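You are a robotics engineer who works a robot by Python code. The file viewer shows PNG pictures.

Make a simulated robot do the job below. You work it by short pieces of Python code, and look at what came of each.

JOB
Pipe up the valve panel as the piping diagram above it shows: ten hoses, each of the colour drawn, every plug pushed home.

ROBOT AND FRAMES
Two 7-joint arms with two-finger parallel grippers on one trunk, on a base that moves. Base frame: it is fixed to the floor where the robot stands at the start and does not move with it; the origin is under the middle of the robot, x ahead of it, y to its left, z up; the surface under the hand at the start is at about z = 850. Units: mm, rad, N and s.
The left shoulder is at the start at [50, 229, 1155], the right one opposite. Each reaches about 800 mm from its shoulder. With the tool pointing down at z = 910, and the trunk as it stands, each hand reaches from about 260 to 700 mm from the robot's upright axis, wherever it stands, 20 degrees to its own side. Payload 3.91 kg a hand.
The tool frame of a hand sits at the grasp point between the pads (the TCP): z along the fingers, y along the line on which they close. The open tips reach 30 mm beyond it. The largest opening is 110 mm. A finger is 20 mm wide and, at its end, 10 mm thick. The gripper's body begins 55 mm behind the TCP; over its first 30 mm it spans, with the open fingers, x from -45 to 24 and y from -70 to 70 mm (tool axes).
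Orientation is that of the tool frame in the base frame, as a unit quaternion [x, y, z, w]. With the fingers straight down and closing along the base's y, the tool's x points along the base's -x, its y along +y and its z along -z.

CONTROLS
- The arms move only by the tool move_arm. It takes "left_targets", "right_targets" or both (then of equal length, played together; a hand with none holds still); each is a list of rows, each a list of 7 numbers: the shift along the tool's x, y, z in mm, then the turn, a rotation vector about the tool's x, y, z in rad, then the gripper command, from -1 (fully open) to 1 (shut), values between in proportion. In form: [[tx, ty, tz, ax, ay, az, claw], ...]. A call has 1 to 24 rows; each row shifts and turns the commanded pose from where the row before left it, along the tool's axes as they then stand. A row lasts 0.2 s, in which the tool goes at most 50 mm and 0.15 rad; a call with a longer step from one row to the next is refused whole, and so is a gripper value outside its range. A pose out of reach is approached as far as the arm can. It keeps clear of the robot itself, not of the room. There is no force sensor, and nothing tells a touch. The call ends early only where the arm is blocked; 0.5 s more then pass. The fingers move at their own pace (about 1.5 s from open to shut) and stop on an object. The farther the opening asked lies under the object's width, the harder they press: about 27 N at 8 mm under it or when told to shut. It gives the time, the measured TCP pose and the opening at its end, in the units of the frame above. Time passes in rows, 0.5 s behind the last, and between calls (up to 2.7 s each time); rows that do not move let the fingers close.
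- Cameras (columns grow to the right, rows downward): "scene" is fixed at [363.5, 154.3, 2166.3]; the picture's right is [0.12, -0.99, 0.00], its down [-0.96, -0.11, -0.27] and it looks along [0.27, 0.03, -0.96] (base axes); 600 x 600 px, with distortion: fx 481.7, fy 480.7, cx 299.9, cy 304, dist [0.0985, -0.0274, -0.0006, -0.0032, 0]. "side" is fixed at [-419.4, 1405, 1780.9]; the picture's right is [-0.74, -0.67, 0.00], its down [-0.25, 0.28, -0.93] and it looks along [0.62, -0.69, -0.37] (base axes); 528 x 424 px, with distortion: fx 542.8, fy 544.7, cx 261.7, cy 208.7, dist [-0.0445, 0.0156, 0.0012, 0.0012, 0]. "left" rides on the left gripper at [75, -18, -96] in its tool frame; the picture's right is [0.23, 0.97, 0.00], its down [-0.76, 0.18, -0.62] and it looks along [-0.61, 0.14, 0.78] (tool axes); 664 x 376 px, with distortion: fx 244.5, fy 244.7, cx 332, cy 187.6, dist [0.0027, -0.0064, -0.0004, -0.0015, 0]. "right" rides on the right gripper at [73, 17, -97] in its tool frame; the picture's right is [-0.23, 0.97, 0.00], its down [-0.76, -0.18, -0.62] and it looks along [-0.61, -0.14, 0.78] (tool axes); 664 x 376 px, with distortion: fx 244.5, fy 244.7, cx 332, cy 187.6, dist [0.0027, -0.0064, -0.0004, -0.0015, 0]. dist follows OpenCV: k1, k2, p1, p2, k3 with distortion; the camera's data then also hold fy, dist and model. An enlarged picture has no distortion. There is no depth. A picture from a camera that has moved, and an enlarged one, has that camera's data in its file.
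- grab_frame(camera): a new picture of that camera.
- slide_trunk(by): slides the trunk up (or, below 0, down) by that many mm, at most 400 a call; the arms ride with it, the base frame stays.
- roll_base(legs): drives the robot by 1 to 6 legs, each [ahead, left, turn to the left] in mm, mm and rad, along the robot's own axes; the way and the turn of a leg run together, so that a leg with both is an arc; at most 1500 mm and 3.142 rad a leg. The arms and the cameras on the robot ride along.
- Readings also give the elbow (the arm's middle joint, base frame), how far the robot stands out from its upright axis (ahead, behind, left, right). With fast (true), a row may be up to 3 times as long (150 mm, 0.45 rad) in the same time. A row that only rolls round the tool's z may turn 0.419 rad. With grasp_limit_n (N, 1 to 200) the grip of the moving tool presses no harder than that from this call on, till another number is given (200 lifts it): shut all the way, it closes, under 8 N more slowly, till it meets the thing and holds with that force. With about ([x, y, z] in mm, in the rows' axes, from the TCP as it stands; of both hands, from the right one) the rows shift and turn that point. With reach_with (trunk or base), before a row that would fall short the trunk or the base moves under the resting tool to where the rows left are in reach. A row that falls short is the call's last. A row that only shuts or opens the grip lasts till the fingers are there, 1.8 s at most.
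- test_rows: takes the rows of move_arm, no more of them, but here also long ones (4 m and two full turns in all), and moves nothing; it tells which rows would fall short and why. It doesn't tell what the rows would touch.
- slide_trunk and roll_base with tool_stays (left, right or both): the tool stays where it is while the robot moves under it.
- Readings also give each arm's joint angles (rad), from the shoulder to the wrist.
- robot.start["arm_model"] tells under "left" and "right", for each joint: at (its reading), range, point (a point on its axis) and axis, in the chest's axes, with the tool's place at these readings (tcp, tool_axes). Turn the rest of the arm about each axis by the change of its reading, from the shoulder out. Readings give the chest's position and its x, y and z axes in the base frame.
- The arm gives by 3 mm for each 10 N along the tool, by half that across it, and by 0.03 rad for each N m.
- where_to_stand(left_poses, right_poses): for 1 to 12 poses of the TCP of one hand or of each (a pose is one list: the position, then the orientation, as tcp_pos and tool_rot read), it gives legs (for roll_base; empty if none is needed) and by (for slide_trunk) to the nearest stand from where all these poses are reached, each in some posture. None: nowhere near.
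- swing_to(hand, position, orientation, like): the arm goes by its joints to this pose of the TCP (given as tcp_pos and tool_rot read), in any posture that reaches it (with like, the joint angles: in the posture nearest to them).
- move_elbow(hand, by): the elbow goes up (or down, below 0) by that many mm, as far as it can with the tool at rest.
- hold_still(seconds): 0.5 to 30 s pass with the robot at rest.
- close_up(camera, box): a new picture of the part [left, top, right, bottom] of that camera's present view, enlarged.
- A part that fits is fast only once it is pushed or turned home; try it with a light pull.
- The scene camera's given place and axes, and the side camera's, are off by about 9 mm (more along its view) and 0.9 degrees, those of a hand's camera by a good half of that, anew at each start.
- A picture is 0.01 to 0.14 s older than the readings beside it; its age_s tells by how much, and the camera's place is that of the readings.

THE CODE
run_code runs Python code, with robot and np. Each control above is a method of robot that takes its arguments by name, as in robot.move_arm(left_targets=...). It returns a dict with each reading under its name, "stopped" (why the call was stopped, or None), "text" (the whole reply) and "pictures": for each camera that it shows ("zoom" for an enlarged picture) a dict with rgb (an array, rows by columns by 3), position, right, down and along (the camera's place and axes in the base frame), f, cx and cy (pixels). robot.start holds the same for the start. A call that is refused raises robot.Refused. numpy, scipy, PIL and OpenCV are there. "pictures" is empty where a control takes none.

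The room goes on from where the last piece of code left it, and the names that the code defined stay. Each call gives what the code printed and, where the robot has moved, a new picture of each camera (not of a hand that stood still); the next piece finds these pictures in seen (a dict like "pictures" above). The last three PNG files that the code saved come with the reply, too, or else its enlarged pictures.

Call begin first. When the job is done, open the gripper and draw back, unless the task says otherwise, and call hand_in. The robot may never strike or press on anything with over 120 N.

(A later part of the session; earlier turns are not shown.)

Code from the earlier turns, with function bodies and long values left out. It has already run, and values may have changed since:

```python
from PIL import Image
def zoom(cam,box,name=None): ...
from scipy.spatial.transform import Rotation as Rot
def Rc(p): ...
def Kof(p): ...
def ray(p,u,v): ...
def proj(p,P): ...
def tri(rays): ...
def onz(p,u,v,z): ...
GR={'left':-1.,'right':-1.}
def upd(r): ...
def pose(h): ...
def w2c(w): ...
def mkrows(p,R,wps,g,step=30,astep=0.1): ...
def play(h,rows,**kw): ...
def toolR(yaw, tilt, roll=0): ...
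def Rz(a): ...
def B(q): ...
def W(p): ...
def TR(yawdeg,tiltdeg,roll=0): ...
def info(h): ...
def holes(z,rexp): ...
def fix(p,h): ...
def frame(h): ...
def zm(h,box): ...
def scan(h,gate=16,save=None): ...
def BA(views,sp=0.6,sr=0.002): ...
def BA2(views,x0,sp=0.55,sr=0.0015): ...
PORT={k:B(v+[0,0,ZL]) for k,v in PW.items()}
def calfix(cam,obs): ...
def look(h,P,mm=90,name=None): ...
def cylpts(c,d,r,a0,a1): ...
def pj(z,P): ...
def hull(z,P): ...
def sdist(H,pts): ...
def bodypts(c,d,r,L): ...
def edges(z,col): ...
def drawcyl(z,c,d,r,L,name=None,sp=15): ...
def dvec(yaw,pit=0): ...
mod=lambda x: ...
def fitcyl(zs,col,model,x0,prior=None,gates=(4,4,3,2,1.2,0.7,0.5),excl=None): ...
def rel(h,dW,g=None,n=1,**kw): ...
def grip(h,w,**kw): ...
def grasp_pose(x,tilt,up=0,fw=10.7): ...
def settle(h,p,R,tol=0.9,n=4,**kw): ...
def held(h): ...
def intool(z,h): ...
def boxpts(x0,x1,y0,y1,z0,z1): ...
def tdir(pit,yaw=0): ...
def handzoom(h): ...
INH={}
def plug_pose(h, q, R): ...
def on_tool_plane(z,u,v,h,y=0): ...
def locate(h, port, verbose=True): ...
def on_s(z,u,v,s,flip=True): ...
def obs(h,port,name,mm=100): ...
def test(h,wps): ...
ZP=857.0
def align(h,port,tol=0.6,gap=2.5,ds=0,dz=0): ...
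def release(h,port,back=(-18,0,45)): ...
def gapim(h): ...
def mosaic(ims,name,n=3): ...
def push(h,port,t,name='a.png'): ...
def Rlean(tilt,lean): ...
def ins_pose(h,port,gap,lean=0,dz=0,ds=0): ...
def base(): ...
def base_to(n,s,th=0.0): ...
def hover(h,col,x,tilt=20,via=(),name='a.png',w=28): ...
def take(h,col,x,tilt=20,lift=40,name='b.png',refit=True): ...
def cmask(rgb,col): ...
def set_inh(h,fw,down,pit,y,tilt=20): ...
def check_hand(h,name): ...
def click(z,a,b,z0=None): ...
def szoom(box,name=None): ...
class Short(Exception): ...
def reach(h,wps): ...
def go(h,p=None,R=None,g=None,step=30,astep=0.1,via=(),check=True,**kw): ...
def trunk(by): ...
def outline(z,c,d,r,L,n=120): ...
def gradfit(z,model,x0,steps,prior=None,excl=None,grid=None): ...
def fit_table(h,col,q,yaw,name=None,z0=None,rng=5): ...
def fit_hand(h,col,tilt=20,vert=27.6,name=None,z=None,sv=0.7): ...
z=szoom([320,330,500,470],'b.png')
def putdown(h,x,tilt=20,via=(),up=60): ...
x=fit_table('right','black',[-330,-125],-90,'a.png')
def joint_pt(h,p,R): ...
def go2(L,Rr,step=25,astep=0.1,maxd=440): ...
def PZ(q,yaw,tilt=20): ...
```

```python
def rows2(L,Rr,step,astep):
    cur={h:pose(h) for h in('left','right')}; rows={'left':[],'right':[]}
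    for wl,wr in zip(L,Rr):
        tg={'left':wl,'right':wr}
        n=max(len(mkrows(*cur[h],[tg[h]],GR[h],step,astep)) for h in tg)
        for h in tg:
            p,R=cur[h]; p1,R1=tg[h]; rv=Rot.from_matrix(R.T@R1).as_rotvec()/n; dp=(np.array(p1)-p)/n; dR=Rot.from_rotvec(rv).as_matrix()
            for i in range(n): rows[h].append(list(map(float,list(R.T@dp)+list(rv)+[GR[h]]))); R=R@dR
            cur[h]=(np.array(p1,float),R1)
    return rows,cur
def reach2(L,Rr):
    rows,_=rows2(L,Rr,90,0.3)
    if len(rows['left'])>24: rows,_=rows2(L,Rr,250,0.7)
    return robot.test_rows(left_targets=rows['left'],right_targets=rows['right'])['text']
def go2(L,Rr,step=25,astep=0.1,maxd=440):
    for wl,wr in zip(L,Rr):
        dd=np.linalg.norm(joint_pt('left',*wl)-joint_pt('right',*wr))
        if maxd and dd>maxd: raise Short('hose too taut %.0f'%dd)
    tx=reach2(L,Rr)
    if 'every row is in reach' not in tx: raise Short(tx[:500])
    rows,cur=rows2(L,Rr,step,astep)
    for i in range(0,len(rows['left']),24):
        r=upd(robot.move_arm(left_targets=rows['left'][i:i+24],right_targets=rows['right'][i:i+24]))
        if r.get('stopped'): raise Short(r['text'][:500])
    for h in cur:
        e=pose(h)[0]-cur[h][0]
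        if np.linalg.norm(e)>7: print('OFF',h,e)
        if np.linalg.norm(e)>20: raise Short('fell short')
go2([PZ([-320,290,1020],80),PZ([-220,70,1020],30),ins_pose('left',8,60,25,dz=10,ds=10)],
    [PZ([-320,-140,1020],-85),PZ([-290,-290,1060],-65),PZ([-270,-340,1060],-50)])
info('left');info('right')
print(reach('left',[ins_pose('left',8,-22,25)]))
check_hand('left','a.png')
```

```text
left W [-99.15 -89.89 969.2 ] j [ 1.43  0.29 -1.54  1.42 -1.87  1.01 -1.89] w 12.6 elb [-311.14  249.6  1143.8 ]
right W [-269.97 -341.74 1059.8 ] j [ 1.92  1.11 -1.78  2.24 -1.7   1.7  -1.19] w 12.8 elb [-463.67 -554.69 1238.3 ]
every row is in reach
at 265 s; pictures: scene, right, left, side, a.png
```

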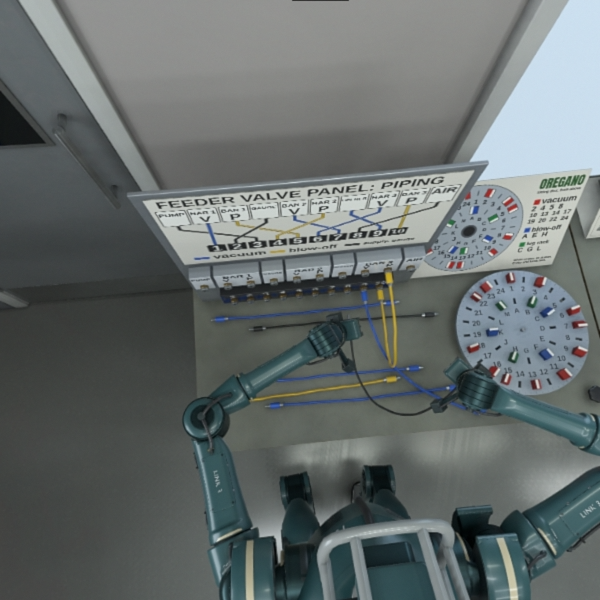

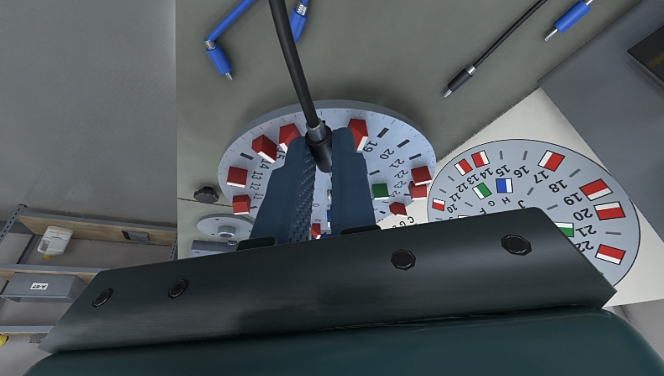

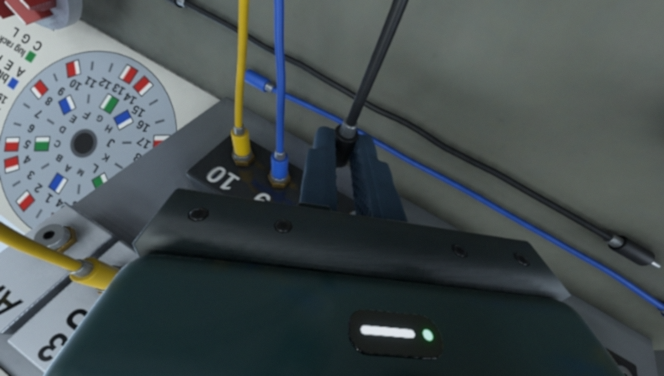

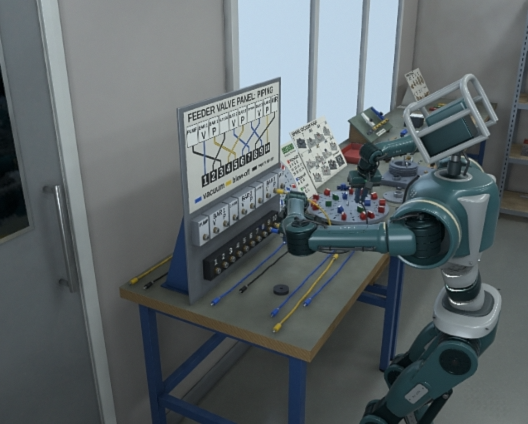

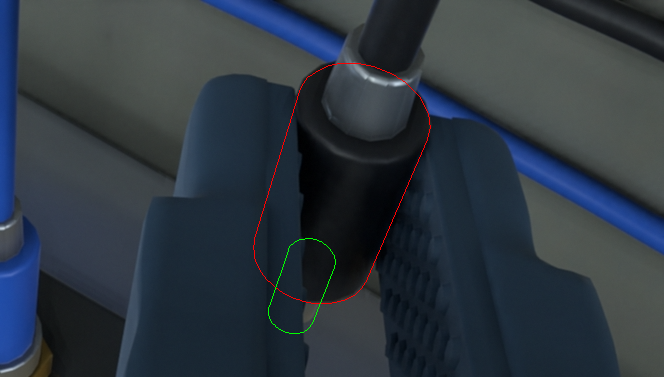

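```python
def insert(h,port,lean=0,tol=0.6):
    p,R=ins_pose(h,port,28,lean); go(h,p,R,step=12)
    p,R=ins_pose(h,port,10,lean); go(h,p,R,step=6)
    t=align(h,port,tol=tol); ok=push(h,port,t); print('home' if ok else 'FAILED',port); return ok
ok=insert('left',8,25,tol=0.9)
```

```text
holes [] corr [ 0.02 -0.04 -0.24] tip-port [-2.48  1.18  0.65] dir deg [-0.08 -0.04]
aligned 1 [-3.02  0.   -0.75] [-0.18 -0.52]
push 1.0>0.3 5.0>4.1 9.0>7.6 13.0>8.1 16.0>12.5 18.0>12.8 20.0>12.7 22.0>13.0 [13.    0.63  1.2 ]
light pull [11.22  0.44  0.03]
final [12.16  1.18  0.38]
FAILED 8
at 278 s; pictures: scene, left, side, a.png
```

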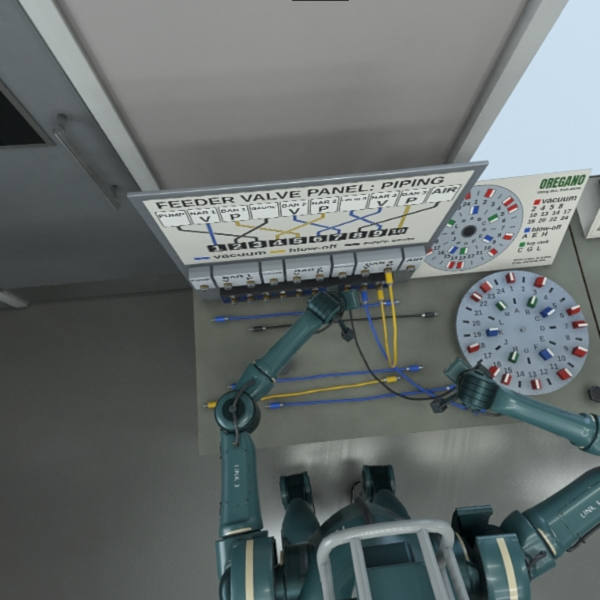

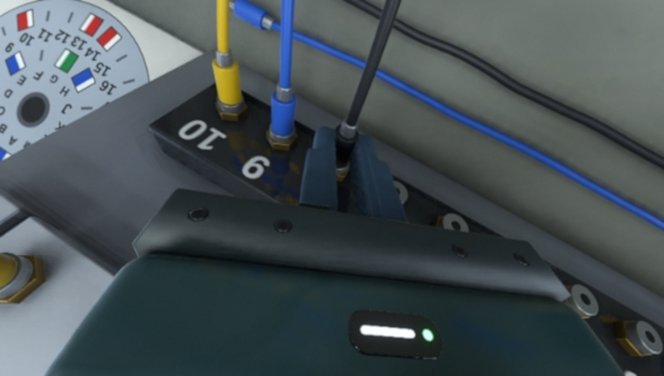

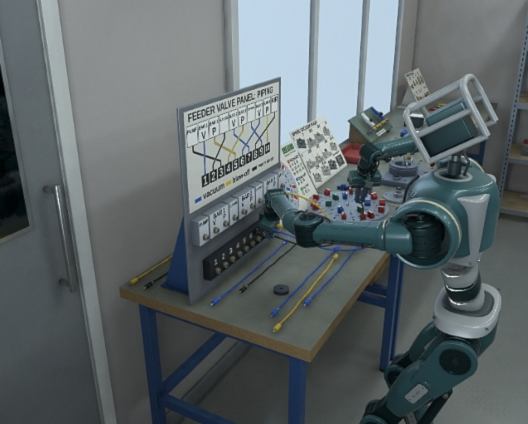

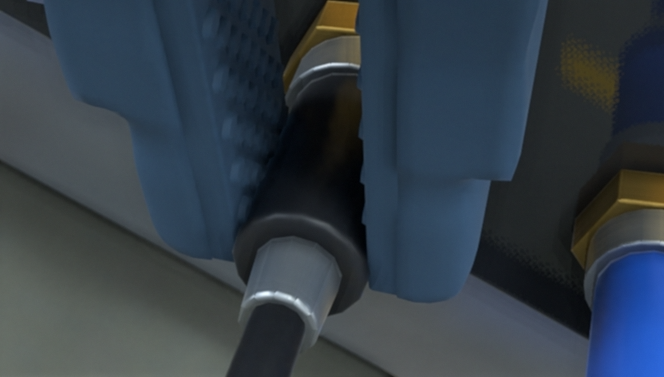

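```python
release('left',8,back=(-18,19,41))
go('left',B([-160,150,1060]),TR(20,20),via=[(B([-90,-30,1020]),Rlean(20,15))])
look('scene',PORT[9],mm=200,name='c.png')
go('right',*ins_pose('right','AIR',60,dz=10),via=[PZ([-200,-310,1120],-20)],step=20)
check_hand('right','b.png')
ok=insert('right','AIR')
```

```text
holes ['B3V'] corr [-0.07 -0.31  1.78] tip-port [-2.64 -1.46  0.21] dir deg [-0.24 -0.41]
aligned 2 [-2.65 -0.33  0.44] [-0.13 -0.4 ]
push 1.3>2.4 5.3>3.7 9.3>7.2 13.3>8.3 16.3>13.0 18.3>13.1 20.3>13.2 22.3>13.0 [12.96  0.42 -0.51]
light pull [13.16  0.63 -0.55]
final [13.54  0.79 -0.6 ]
home AIR
at 299 s; pictures: scene, right, left, side, c.png, b.png, a.png
```

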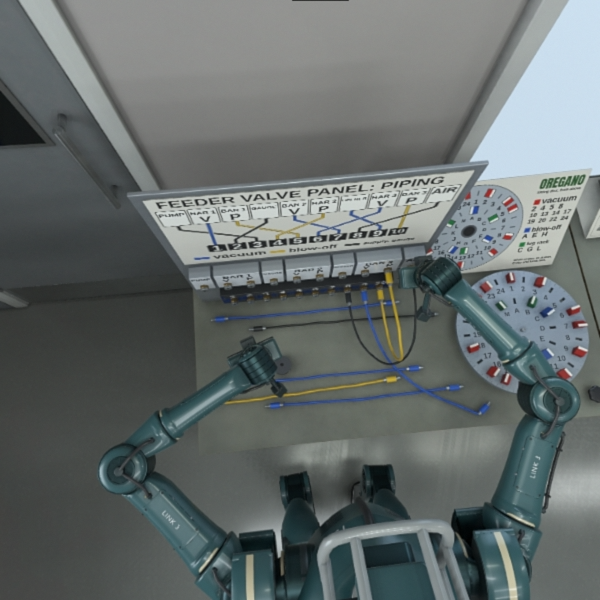

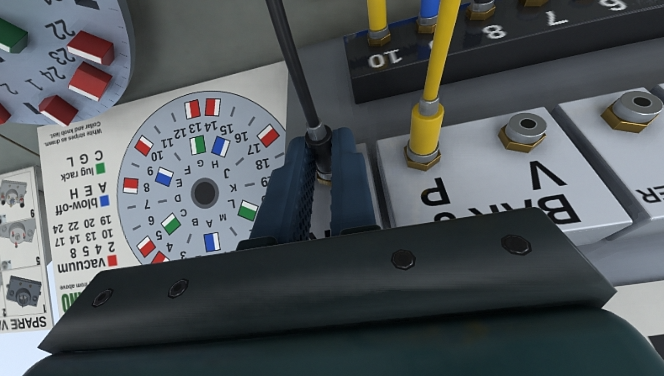

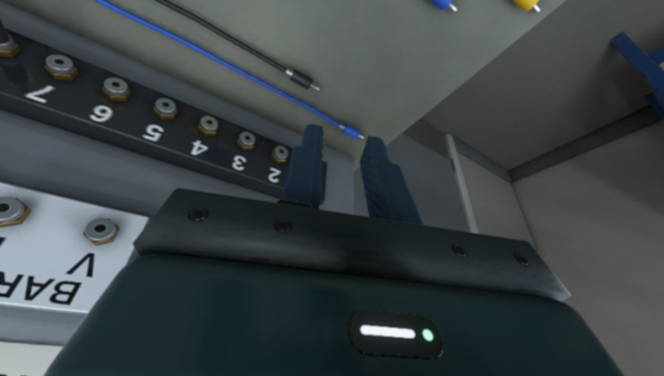

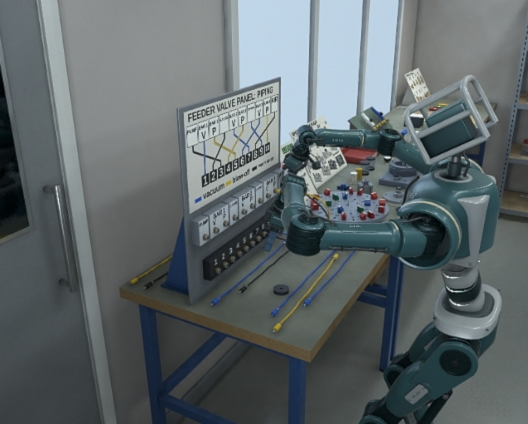

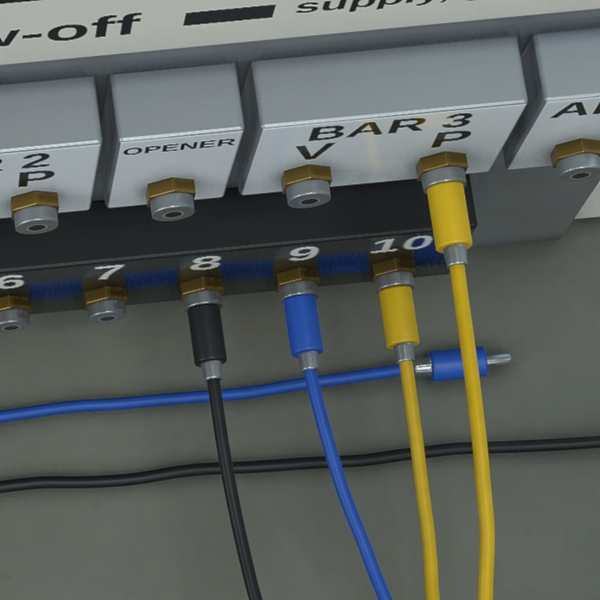

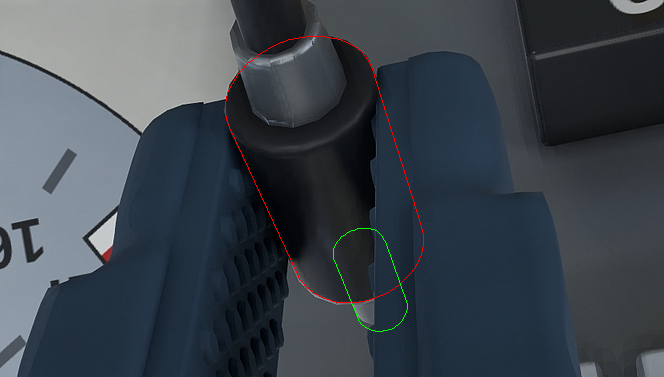

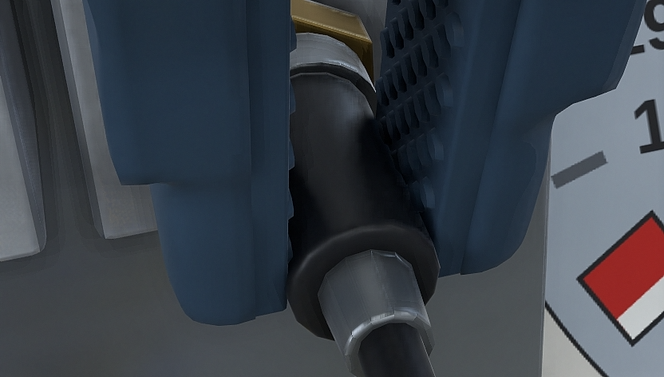

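```python
release('right','AIR')
go('right',*PZ([-290,-400,1100],-60),via=[PZ([-110,-300,1180],0)])
x=hover('left','blue',[-274,113,91],via=[PZ([-270,110,1000],85)],w=24)
take('left','blue',x,lift=25,name='a.png')
go('left',*PZ([-320,330,925],90),step=15)
z=szoom([320,330,500,470],'b.png'); info('left')
```

```text
plug [-272.11  116.6    89.94] scale 1.001 score 0.71
plug [-272.4   115.64   90.02] scale 1.000 score 0.71
err [0.57 0.86 0.89] width 12.6 vert 26.3
in hand fw,down,pitch,y [12.39 26.09 19.01  0.26] score 0.62
left W [-317.84  327.94  927.  ] j [ 1.71  1.32 -2.02  2.19 -1.95  1.57 -0.66] w 12.6 elb [-515.5   473.96 1190.6 ]
at 316 s; pictures: scene, right, left, side, a.png, b.png
```

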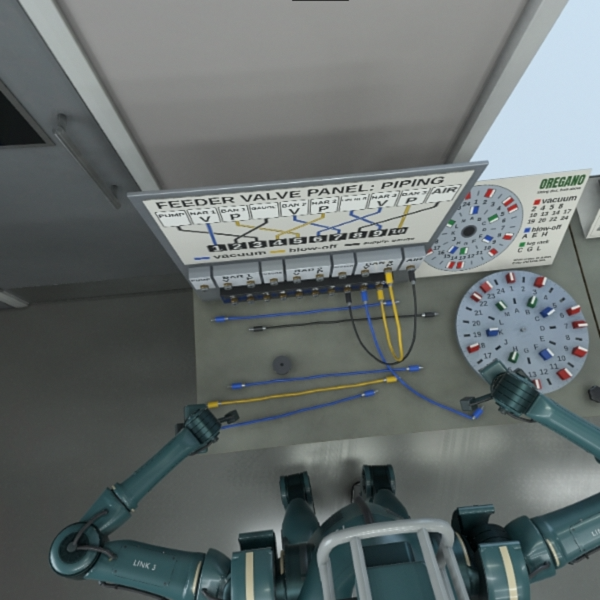

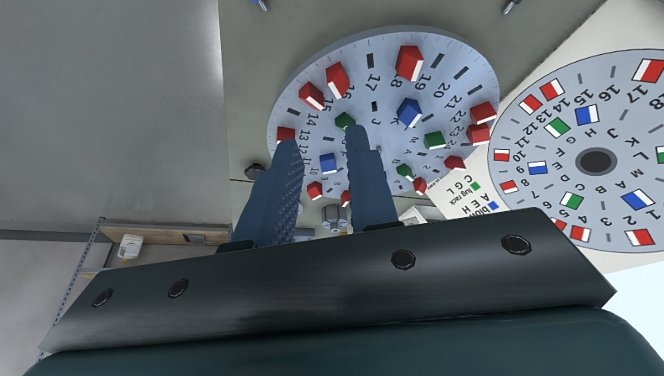

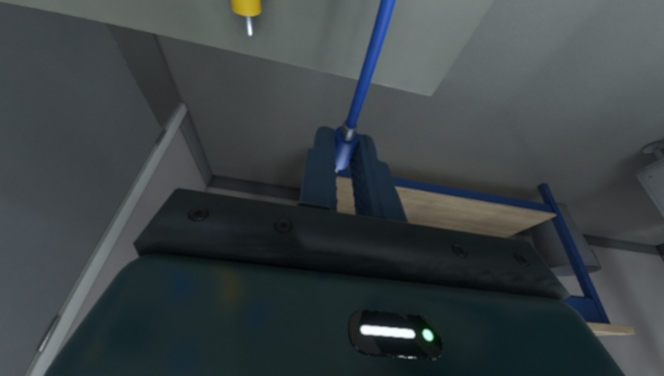

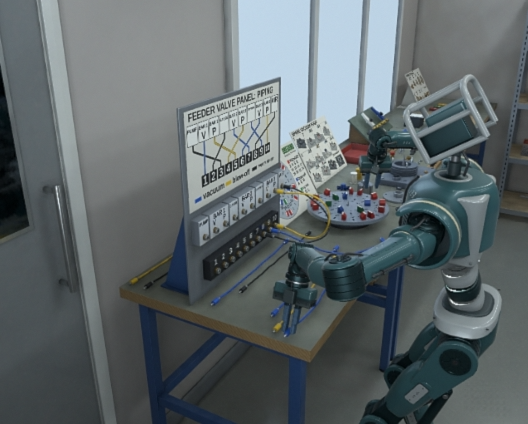

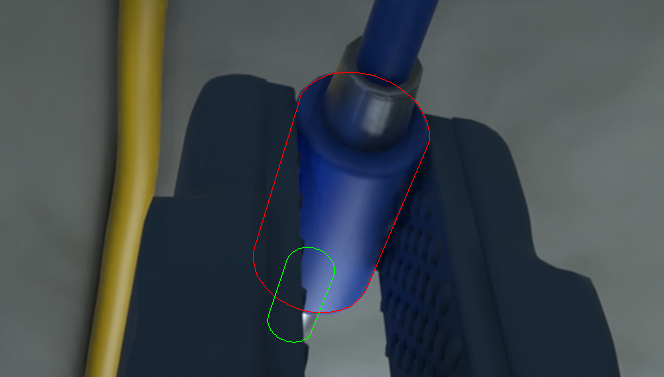

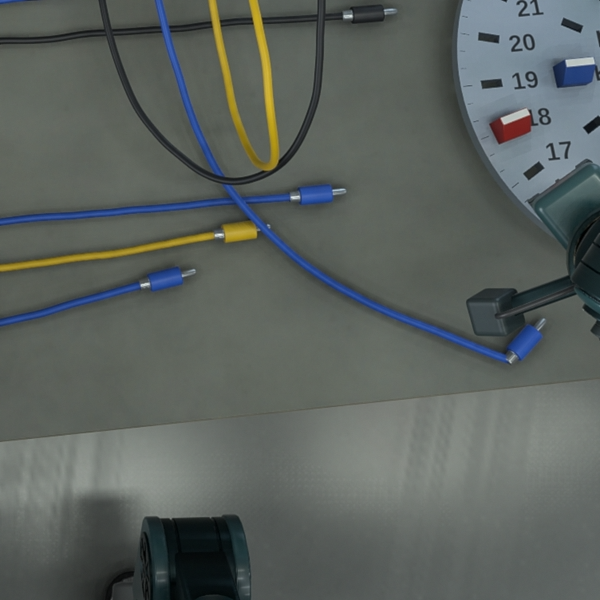

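```python
x=click(z,(150,282),(181,276))
x=hover('right','blue',x,via=[PZ([-320,-200,1030],-80)],w=25)
take('right','blue',x,lift=30,name='c.png')
go2([PZ([-320,280,1020],80),PZ([-220,90,1020],30),ins_pose('left',7,60,15,dz=10,ds=10)],
    [PZ([-300,-150,1020],-85),PZ([-310,-270,1040],-75),PZ([-300,-320,1040],-70)])
check_hand('left','b.png')
```

```text
click [-265.81 -142.49  -85.  ]
plug [-265.72 -143.23  -82.02] scale 1.008 score 0.74
plug [-267.15 -142.05  -81.99] scale 0.998 score 0.76
err [-0.75  0.08  0.69] width 12.5 vert 28.2
in hand fw,down,pitch,y [ 9.31 28.58 20.23 -0.23] score 0.71
at 329 s; pictures: scene, right, left, side, a.png, c.png, b.png
```

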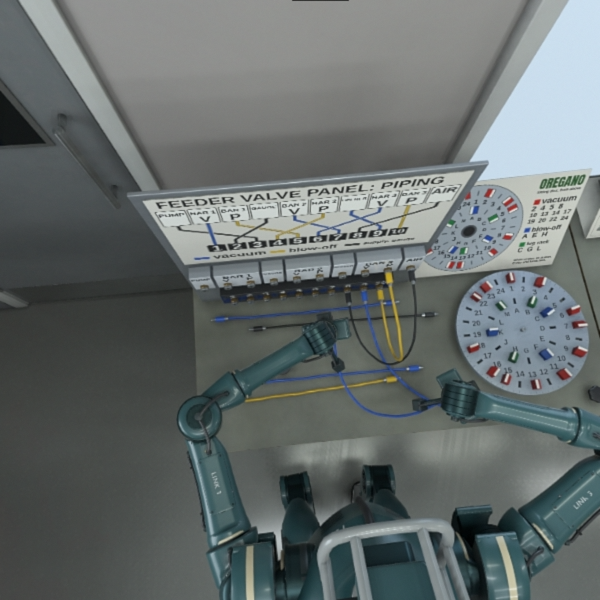

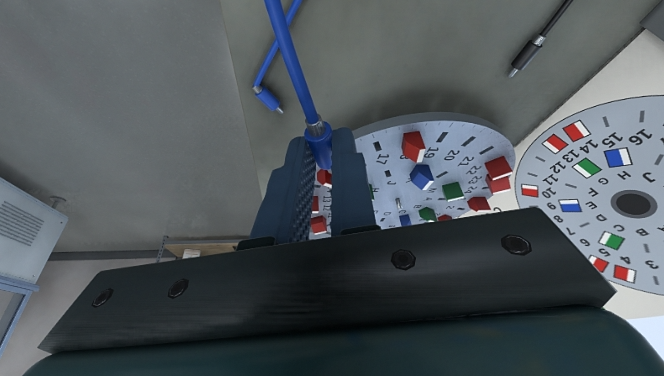

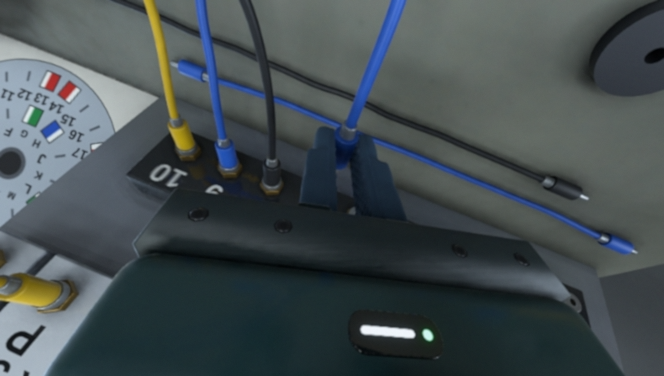

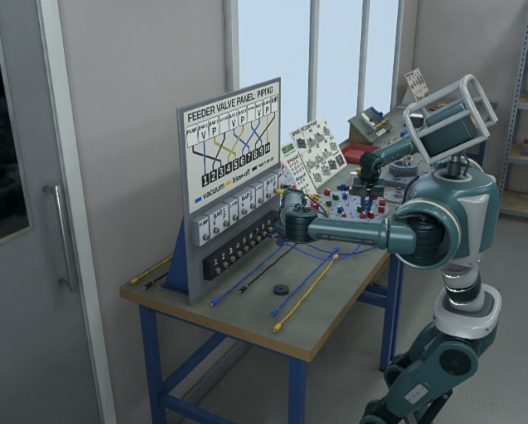

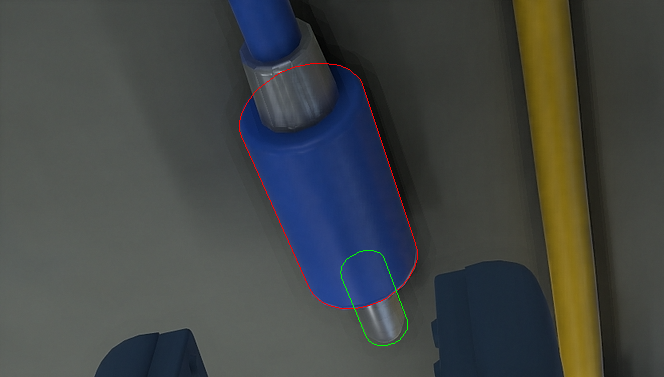

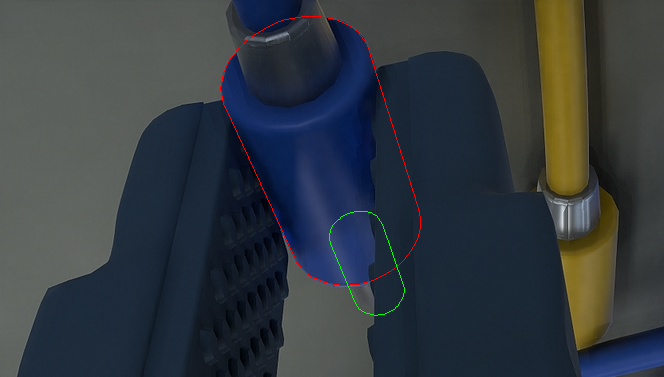

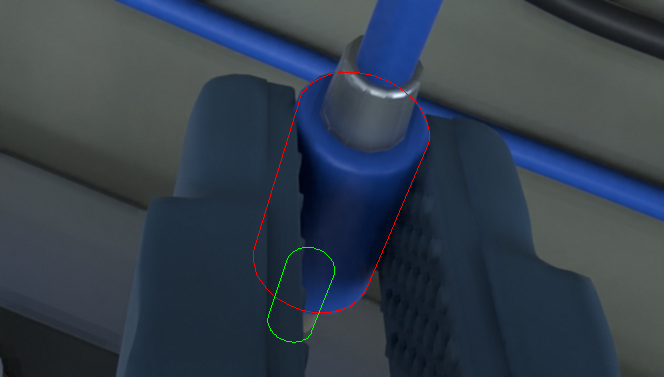

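```python
def push(h,port,t,name='a.png'):
    cmd=t[0]; log=[]; ok=False; ts=[-9]
    for st in (4,4,4,4,3,2,2,2):
        rel(h,[st,0,0],n=2); cmd+=st; t,dW,_,_=locate(h,port,False); log.append('%.1f>%.1f'%(cmd,t[0]))
        if t[0]<3.0 and cmd-t[0]>4.5: break
        if t[0]>10.5 and cmd-t[0]>7.5 and t[0]-ts[-1]<0.9: ok=True; break
        if cmd-t[0]>10.5: break
        ts.append(t[0])
    print('push',' '.join(log),t)
    if not ok:
        rel(h,[t[0]-cmd,0,0],n=3); print('NOT HOME'); return False
    t1=(t[0]+ts[-1])/2; rel(h,[t1-1.2-cmd,0,0],n=4); t,dW,_,_=locate(h,port,False); print('light pull',t)
    rel(h,[9,0,0],n=4); rel(h,[-6.3,0,0],n=3); t,dW,_,_=locate(h,port,False); print('final',t)
    if name: Image.fromarray(handzoom(h)['rgb'][::-1,::-1]).save(name)
    return t[0]>t1-1.2
_gp=grasp_pose
def grasp_pose(x,tilt,up=0,fw=11.5): return _gp(x,tilt,up,fw)
ok=insert('left',7,15,tol=0.9)
if ok:
    release('left',7,back=(-18,12,43))
    go('left',*PZ([-200,220,1040],70),via=[(B([-90,0,1020]),Rlean(20,10))])
    putdown('right',[-335,-345,-100])
    go('right',*PZ([-290,-450,1100],-60))
    z=szoom([300,270,520,460],'b.png')
```

```text
holes [5] corr [ 0.32 -0.49 -0.54] tip-port [-3.47 -0.73 -0.11] dir deg [-0.39 -0.06]
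aligned 0 [-3.47 -0.73 -0.11] [-0.39 -0.06]
push 0.5>1.8 4.5>3.5 8.5>7.3 12.5>8.4 15.5>12.1 17.5>13.4 19.5>13.5 21.5>13.6 [13.64  0.45 -0.88]
light pull [13.53  0.34 -0.48]
final [13.94  0.57 -0.82]
home 7
at 353 s; pictures: scene, right, left, side, a.png, b.png
```

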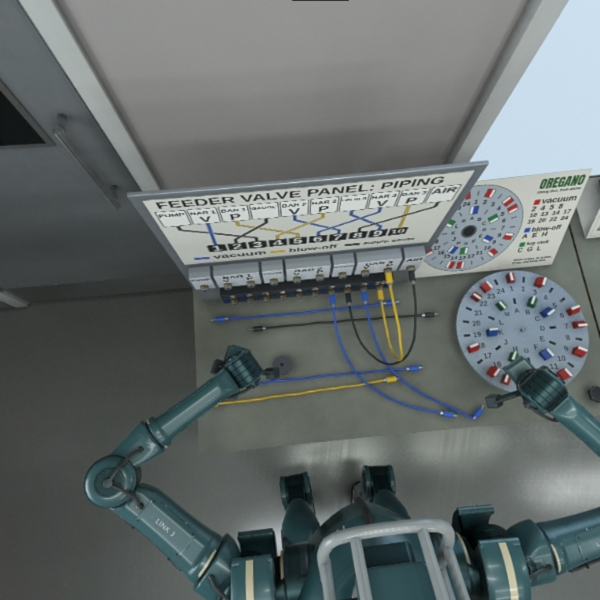

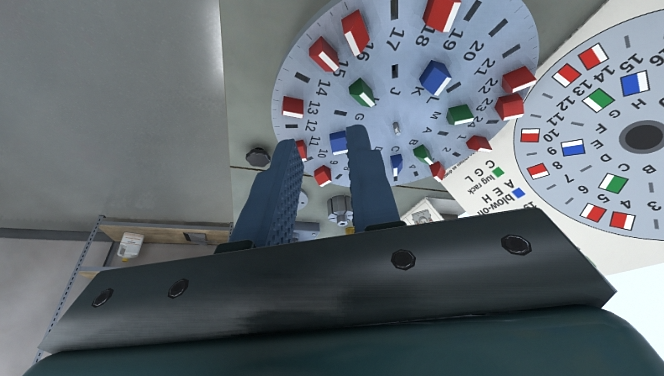

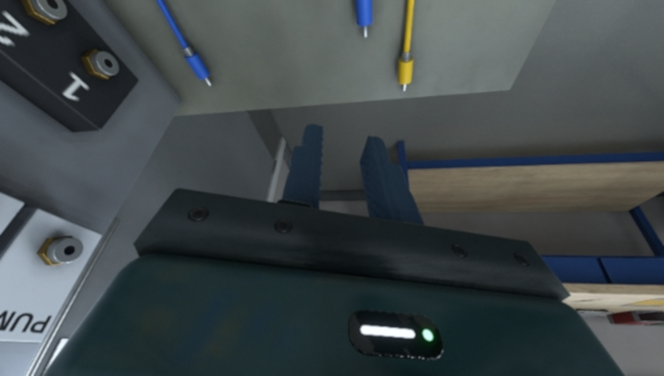

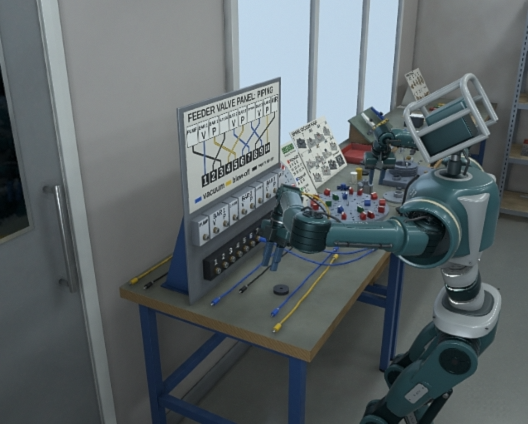

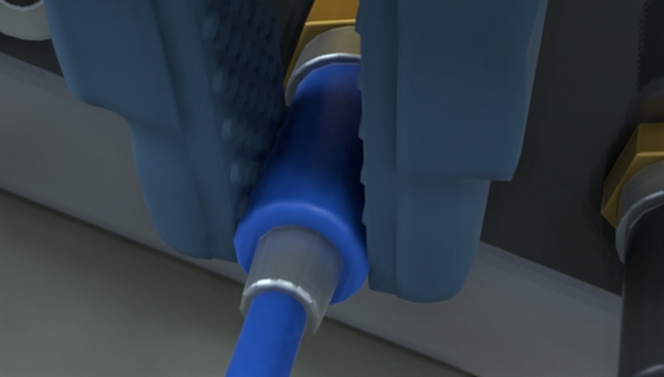

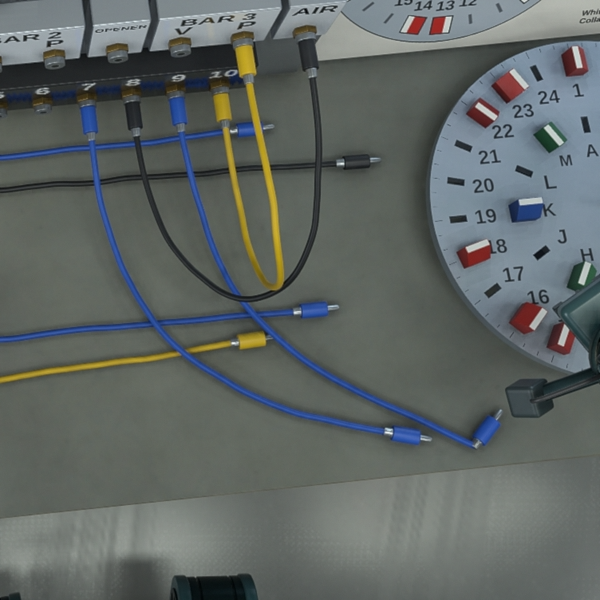

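```python
x=hover('left','blue',[-208,216,92],via=[PZ([-210,210,1000],88)],w=27)
take('left','blue',x,lift=25,name='a.png')
go('left',*PZ([-215,450,925],90),step=12)
z=szoom([250,300,430,460],'b.png'); info('left')
```

```text
plug [-209.7   213.7    90.54] scale 1.002 score 0.72
plug [-209.2   214.37   90.59] scale 0.996 score 0.72
err [-0.2  -0.12  0.59] width 12.7 vert 28.2
in hand fw,down,pitch,y [14.43 27.84 19.51  0.04] score 0.62
left W [-216.86  449.98  924.6 ] j [ 1.66  1.25 -1.96  1.61 -1.89  1.4  -1.13] w 12.7 elb [-491.5   466.25 1193.3 ]
at 363 s; pictures: scene, left, side, a.png, b.png
```

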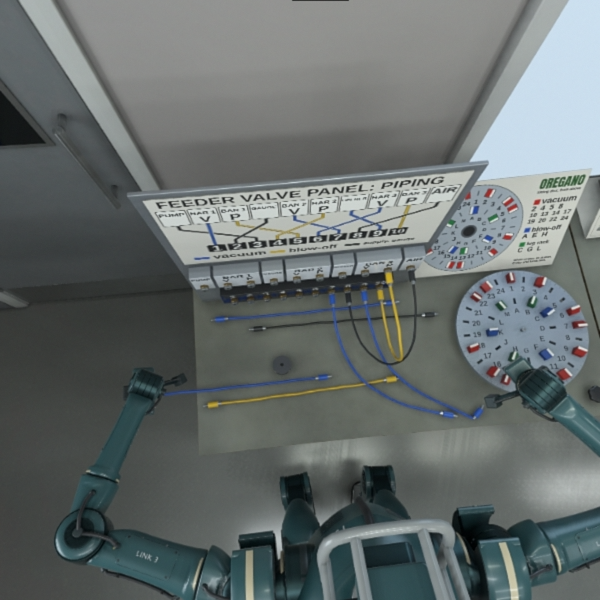

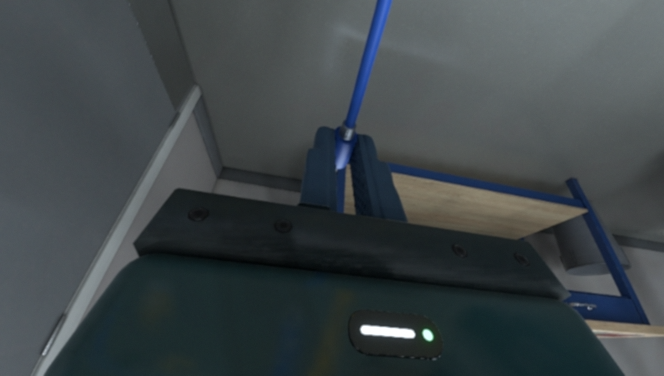

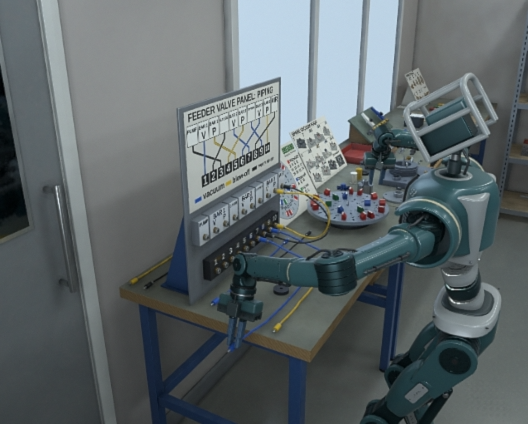

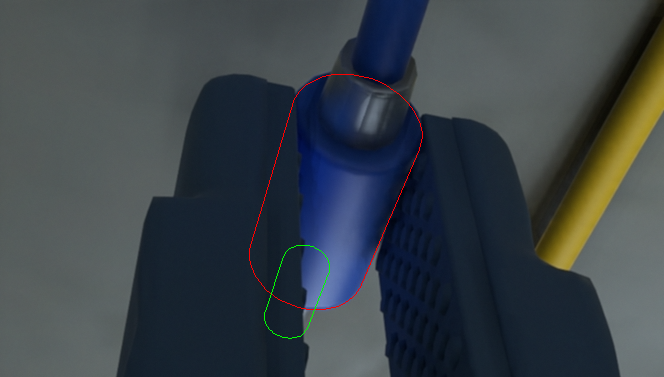

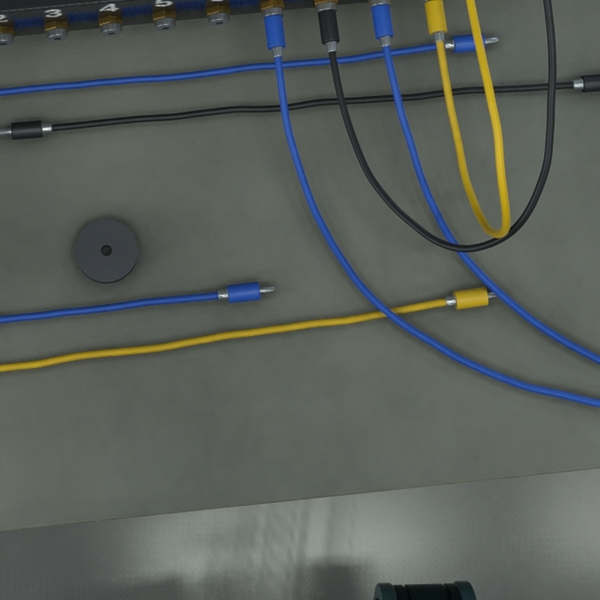

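```python
set_inh('left',13.5,27.1,19.6,0.05)
x=click(z,(229,294),(259,291))
x=hover('right','blue',x,via=[PZ([-300,-200,1080],-80),PZ([-230,-20,1020],-88)],w=26)
take('right','blue',x,lift=30,name='c.png')
go2([PZ([-230,400,1040],80),PZ([-220,140,1040],30),ins_pose('left',6,60,10,dz=10,ds=10)],
    [PZ([-240,-30,1040],-85),PZ([-310,-220,1070],-70),PZ([-300,-280,1080],-60)])
check_hand('left','b.png')
```

```text
click [-210.45  -22.2   -90.05]
plug [-211.8   -21.12  -88.98] scale 0.999 score 0.74
plug [-210.93  -21.51  -88.83] scale 0.996 score 0.74
err [-0.33 -0.27 -0.81] width 12.9 vert 28.4
in hand fw,down,pitch,y [12.16 28.33 19.3  -0.27] score 0.67
at 379 s; pictures: scene, right, left, side, a.png, c.png, b.png
```

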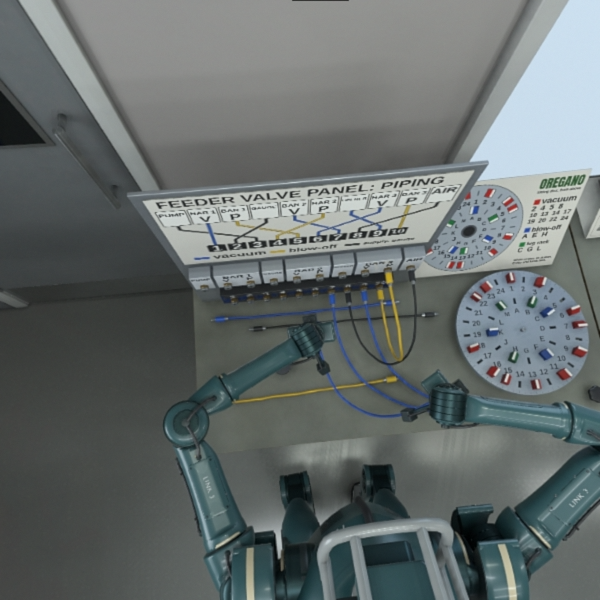

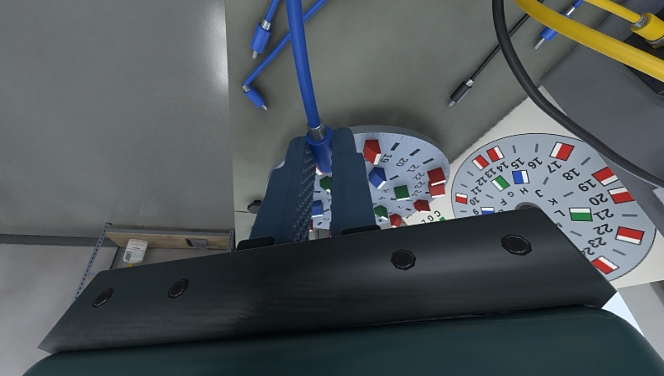

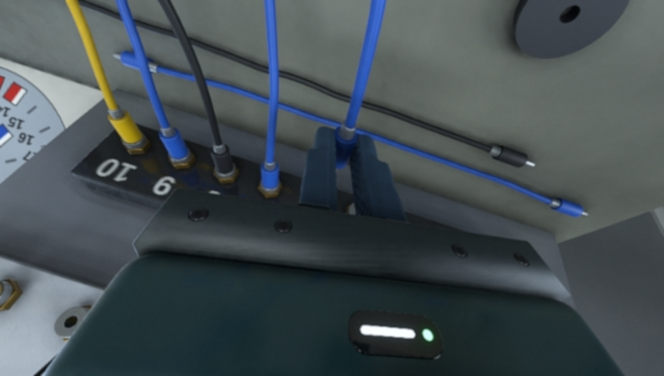

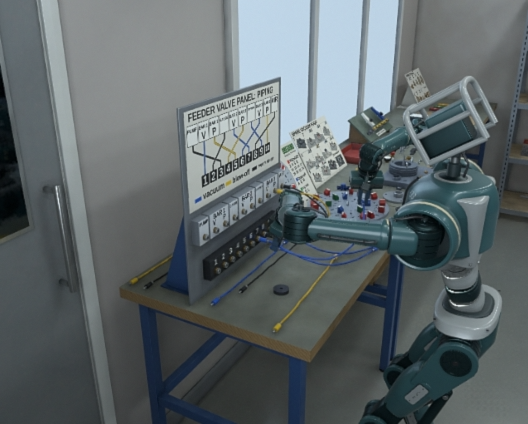

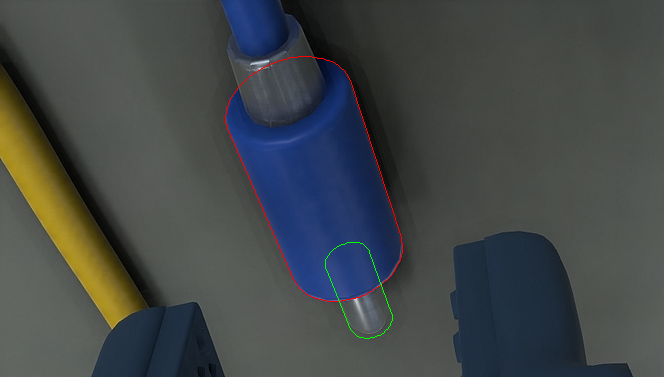

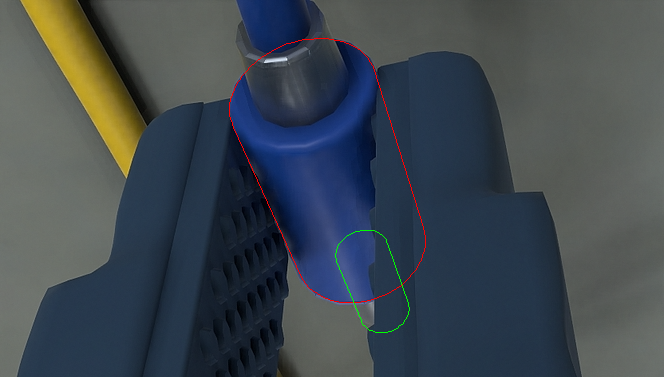

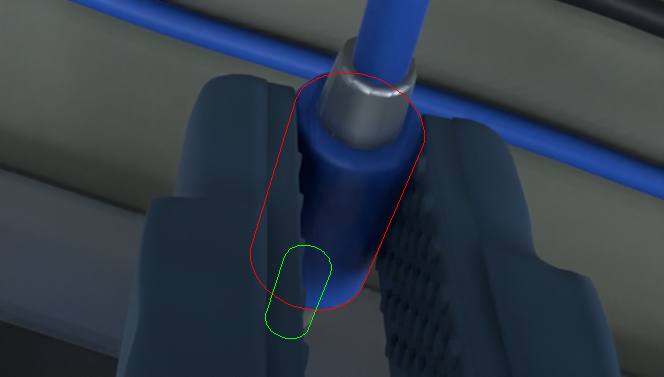

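```python
ok=insert('left',6,10,tol=0.9)
if ok:
    Image.open('a.png').save('c.png')
    release('left',6,back=(-18,8,44))
    go('left',*PZ([-200,280,1060],60),via=[(B([-90,60,1020]),Rlean(20,5))])
    go('right',*ins_pose('right','B3V',60,dz=10),via=[PZ([-200,-170,1130],-20)],step=20)
    check_hand('right','b.png')
    ok=insert('right','B3V')
```

```text
holes [4, 3] corr [ 0.34  0.05 -0.42] tip-port [-2.74  0.22  0.16] dir deg [ 0.  -0.2]
aligned 0 [-2.74  0.22  0.16] [ 0.  -0.2]
push 1.3>0.6 5.3>2.5 9.3>5.7 13.3>8.0 16.3>12.3 18.3>12.2 20.3>12.2 [12.19  0.26  0.59]
light pull [12.06  0.26  0.55]
final [12.04  0.23  0.42]
home 6
holes ['OPENER', 'B2P'] corr [-0.27 -0.45  1.01] tip-port [-2.07  0.58  0.76] dir deg [-0.21 -0.14]
aligned 1 [-3.46 -0.3  -0.34] [-0.25 -0.13]
push 0.5>1.5 4.5>2.9 8.5>6.4 12.5>8.1 15.5>12.3 17.5>12.6 19.5>12.4 21.5>12.8 [12.77  0.41 -0.19]
light pull [12.52  0.32  0.24]
final [12.7   0.37 -0.04]
home B3V
at 412 s; pictures: scene, right, left, side, c.png, b.png, a.png
```

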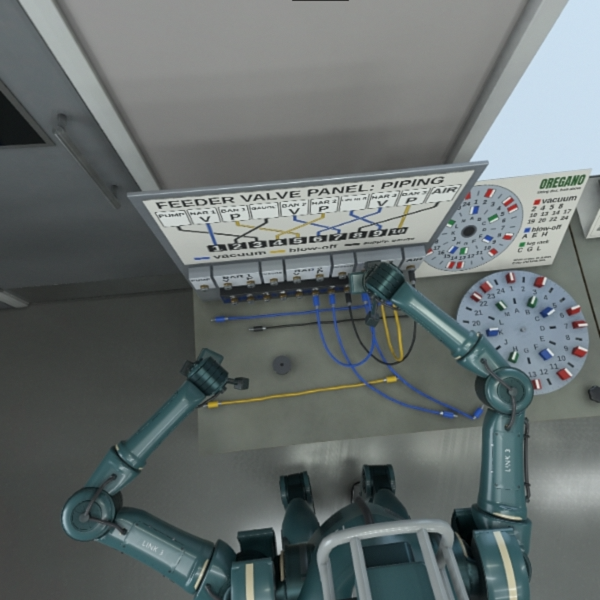

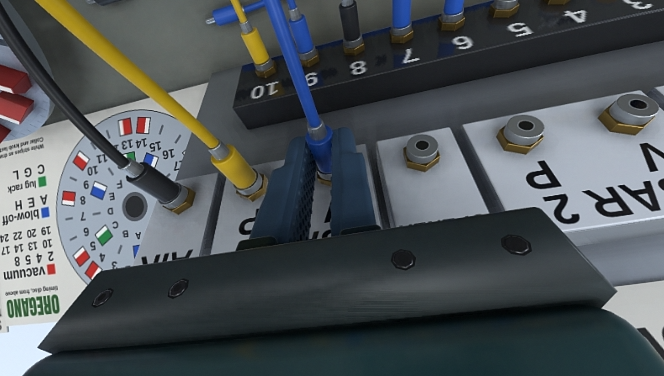

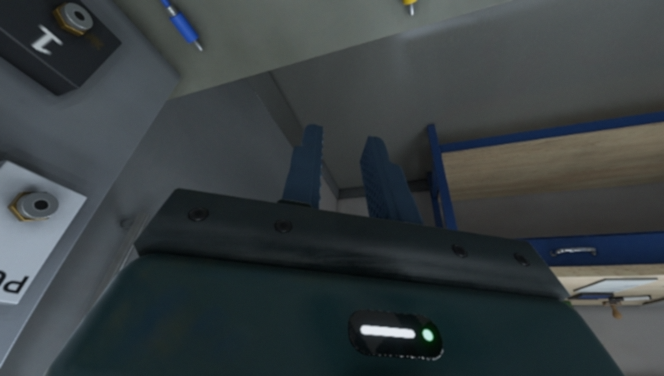

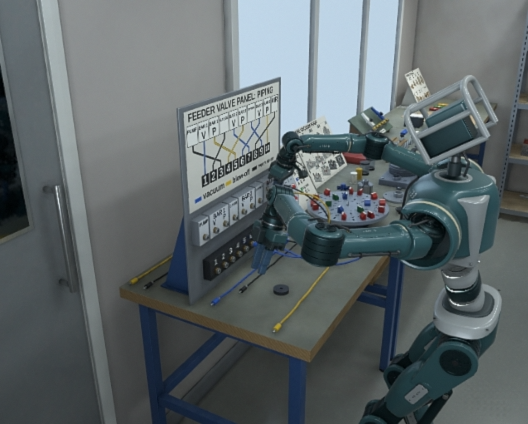

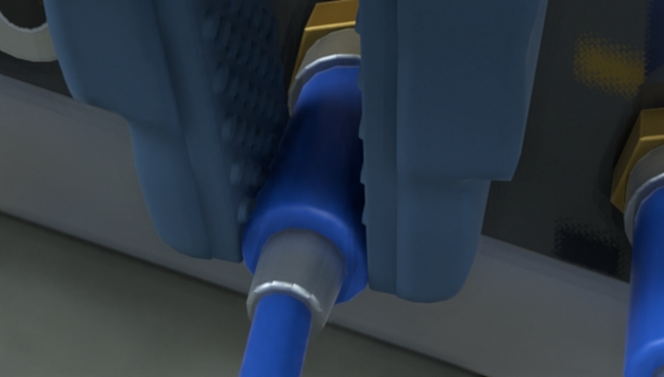

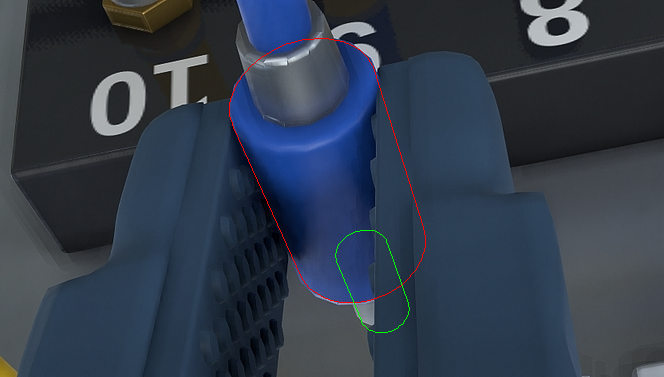

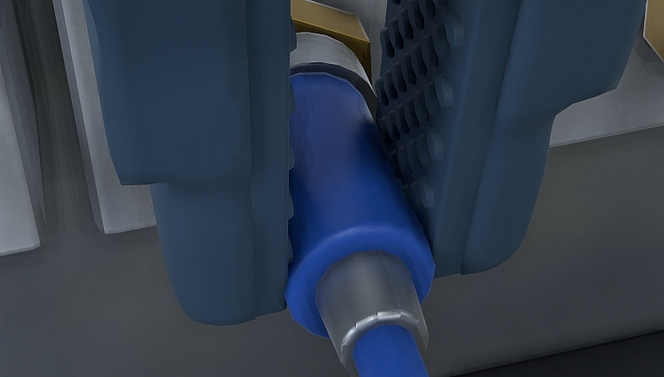

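```python
release('right','B3V')
go('right',*PZ([-290,-470,1100],-50),via=[PZ([-120,-200,1190],0)])
z=szoom([300,270,520,460],'b.png')
```

```text
at 418 s; pictures: scene, right, side, b.png
```

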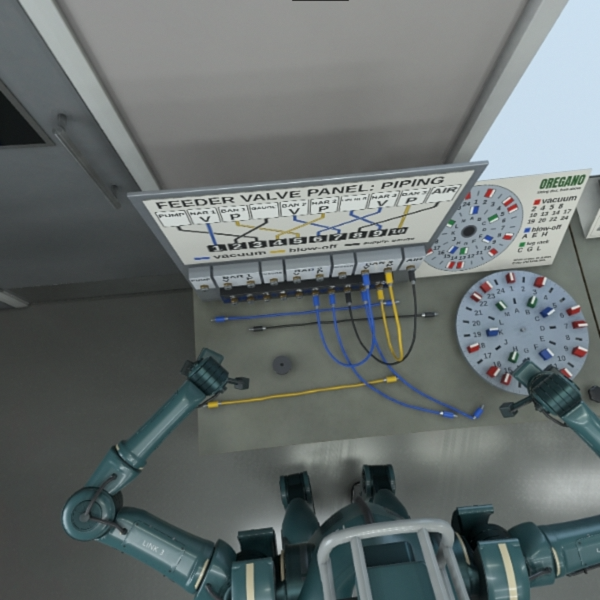

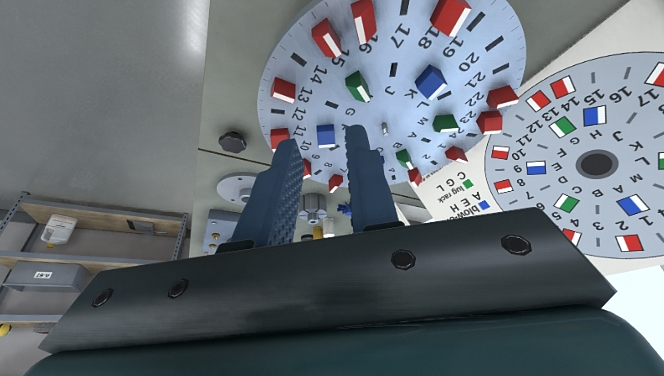

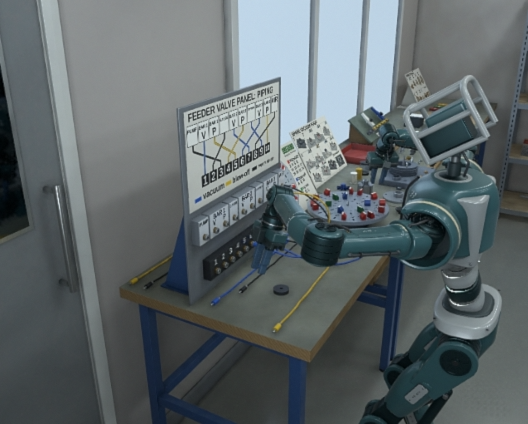

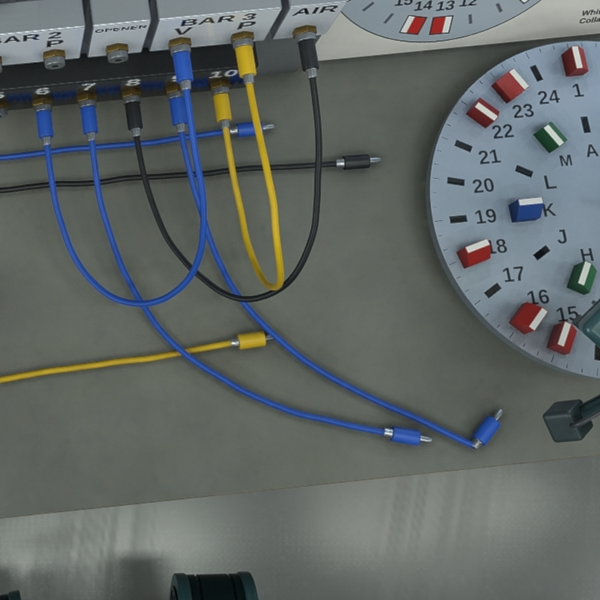

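```python
x=click(z,(481,440),(495,420))
x=hover('right','blue',x,w=27); info('right')
take('right','blue',x,lift=40,name='c.png')
go('right',*ins_pose('right','OPENER',70,dz=15),via=[PZ([-330,-330,1020],-45),PZ([-320,-150,1070],-25),PZ([-220,-95,1130],-5)],step=18)
check_hand('right','b.png')
```

```text
click [-343.67 -425.24  -44.96]
plug [-343.42 -422.96  -46.66] scale 1.002 score 0.77
right W [-352.23 -416.12  913.7 ] j [ 1.58  1.55 -1.99  2.44 -2.24  1.37 -1.35] w 26.7 elb [-582.65 -588.8  1173.8 ]
plug [-344.37 -423.06  -46.61] scale 0.999 score 0.73
err [ 1.19 -0.23 -0.71] width 12.7 vert 26.8
in hand fw,down,pitch,y [10.57 26.25 19.86 -0.33] score 0.65
at 432 s; pictures: scene, right, side, a.png, c.png, b.png
```

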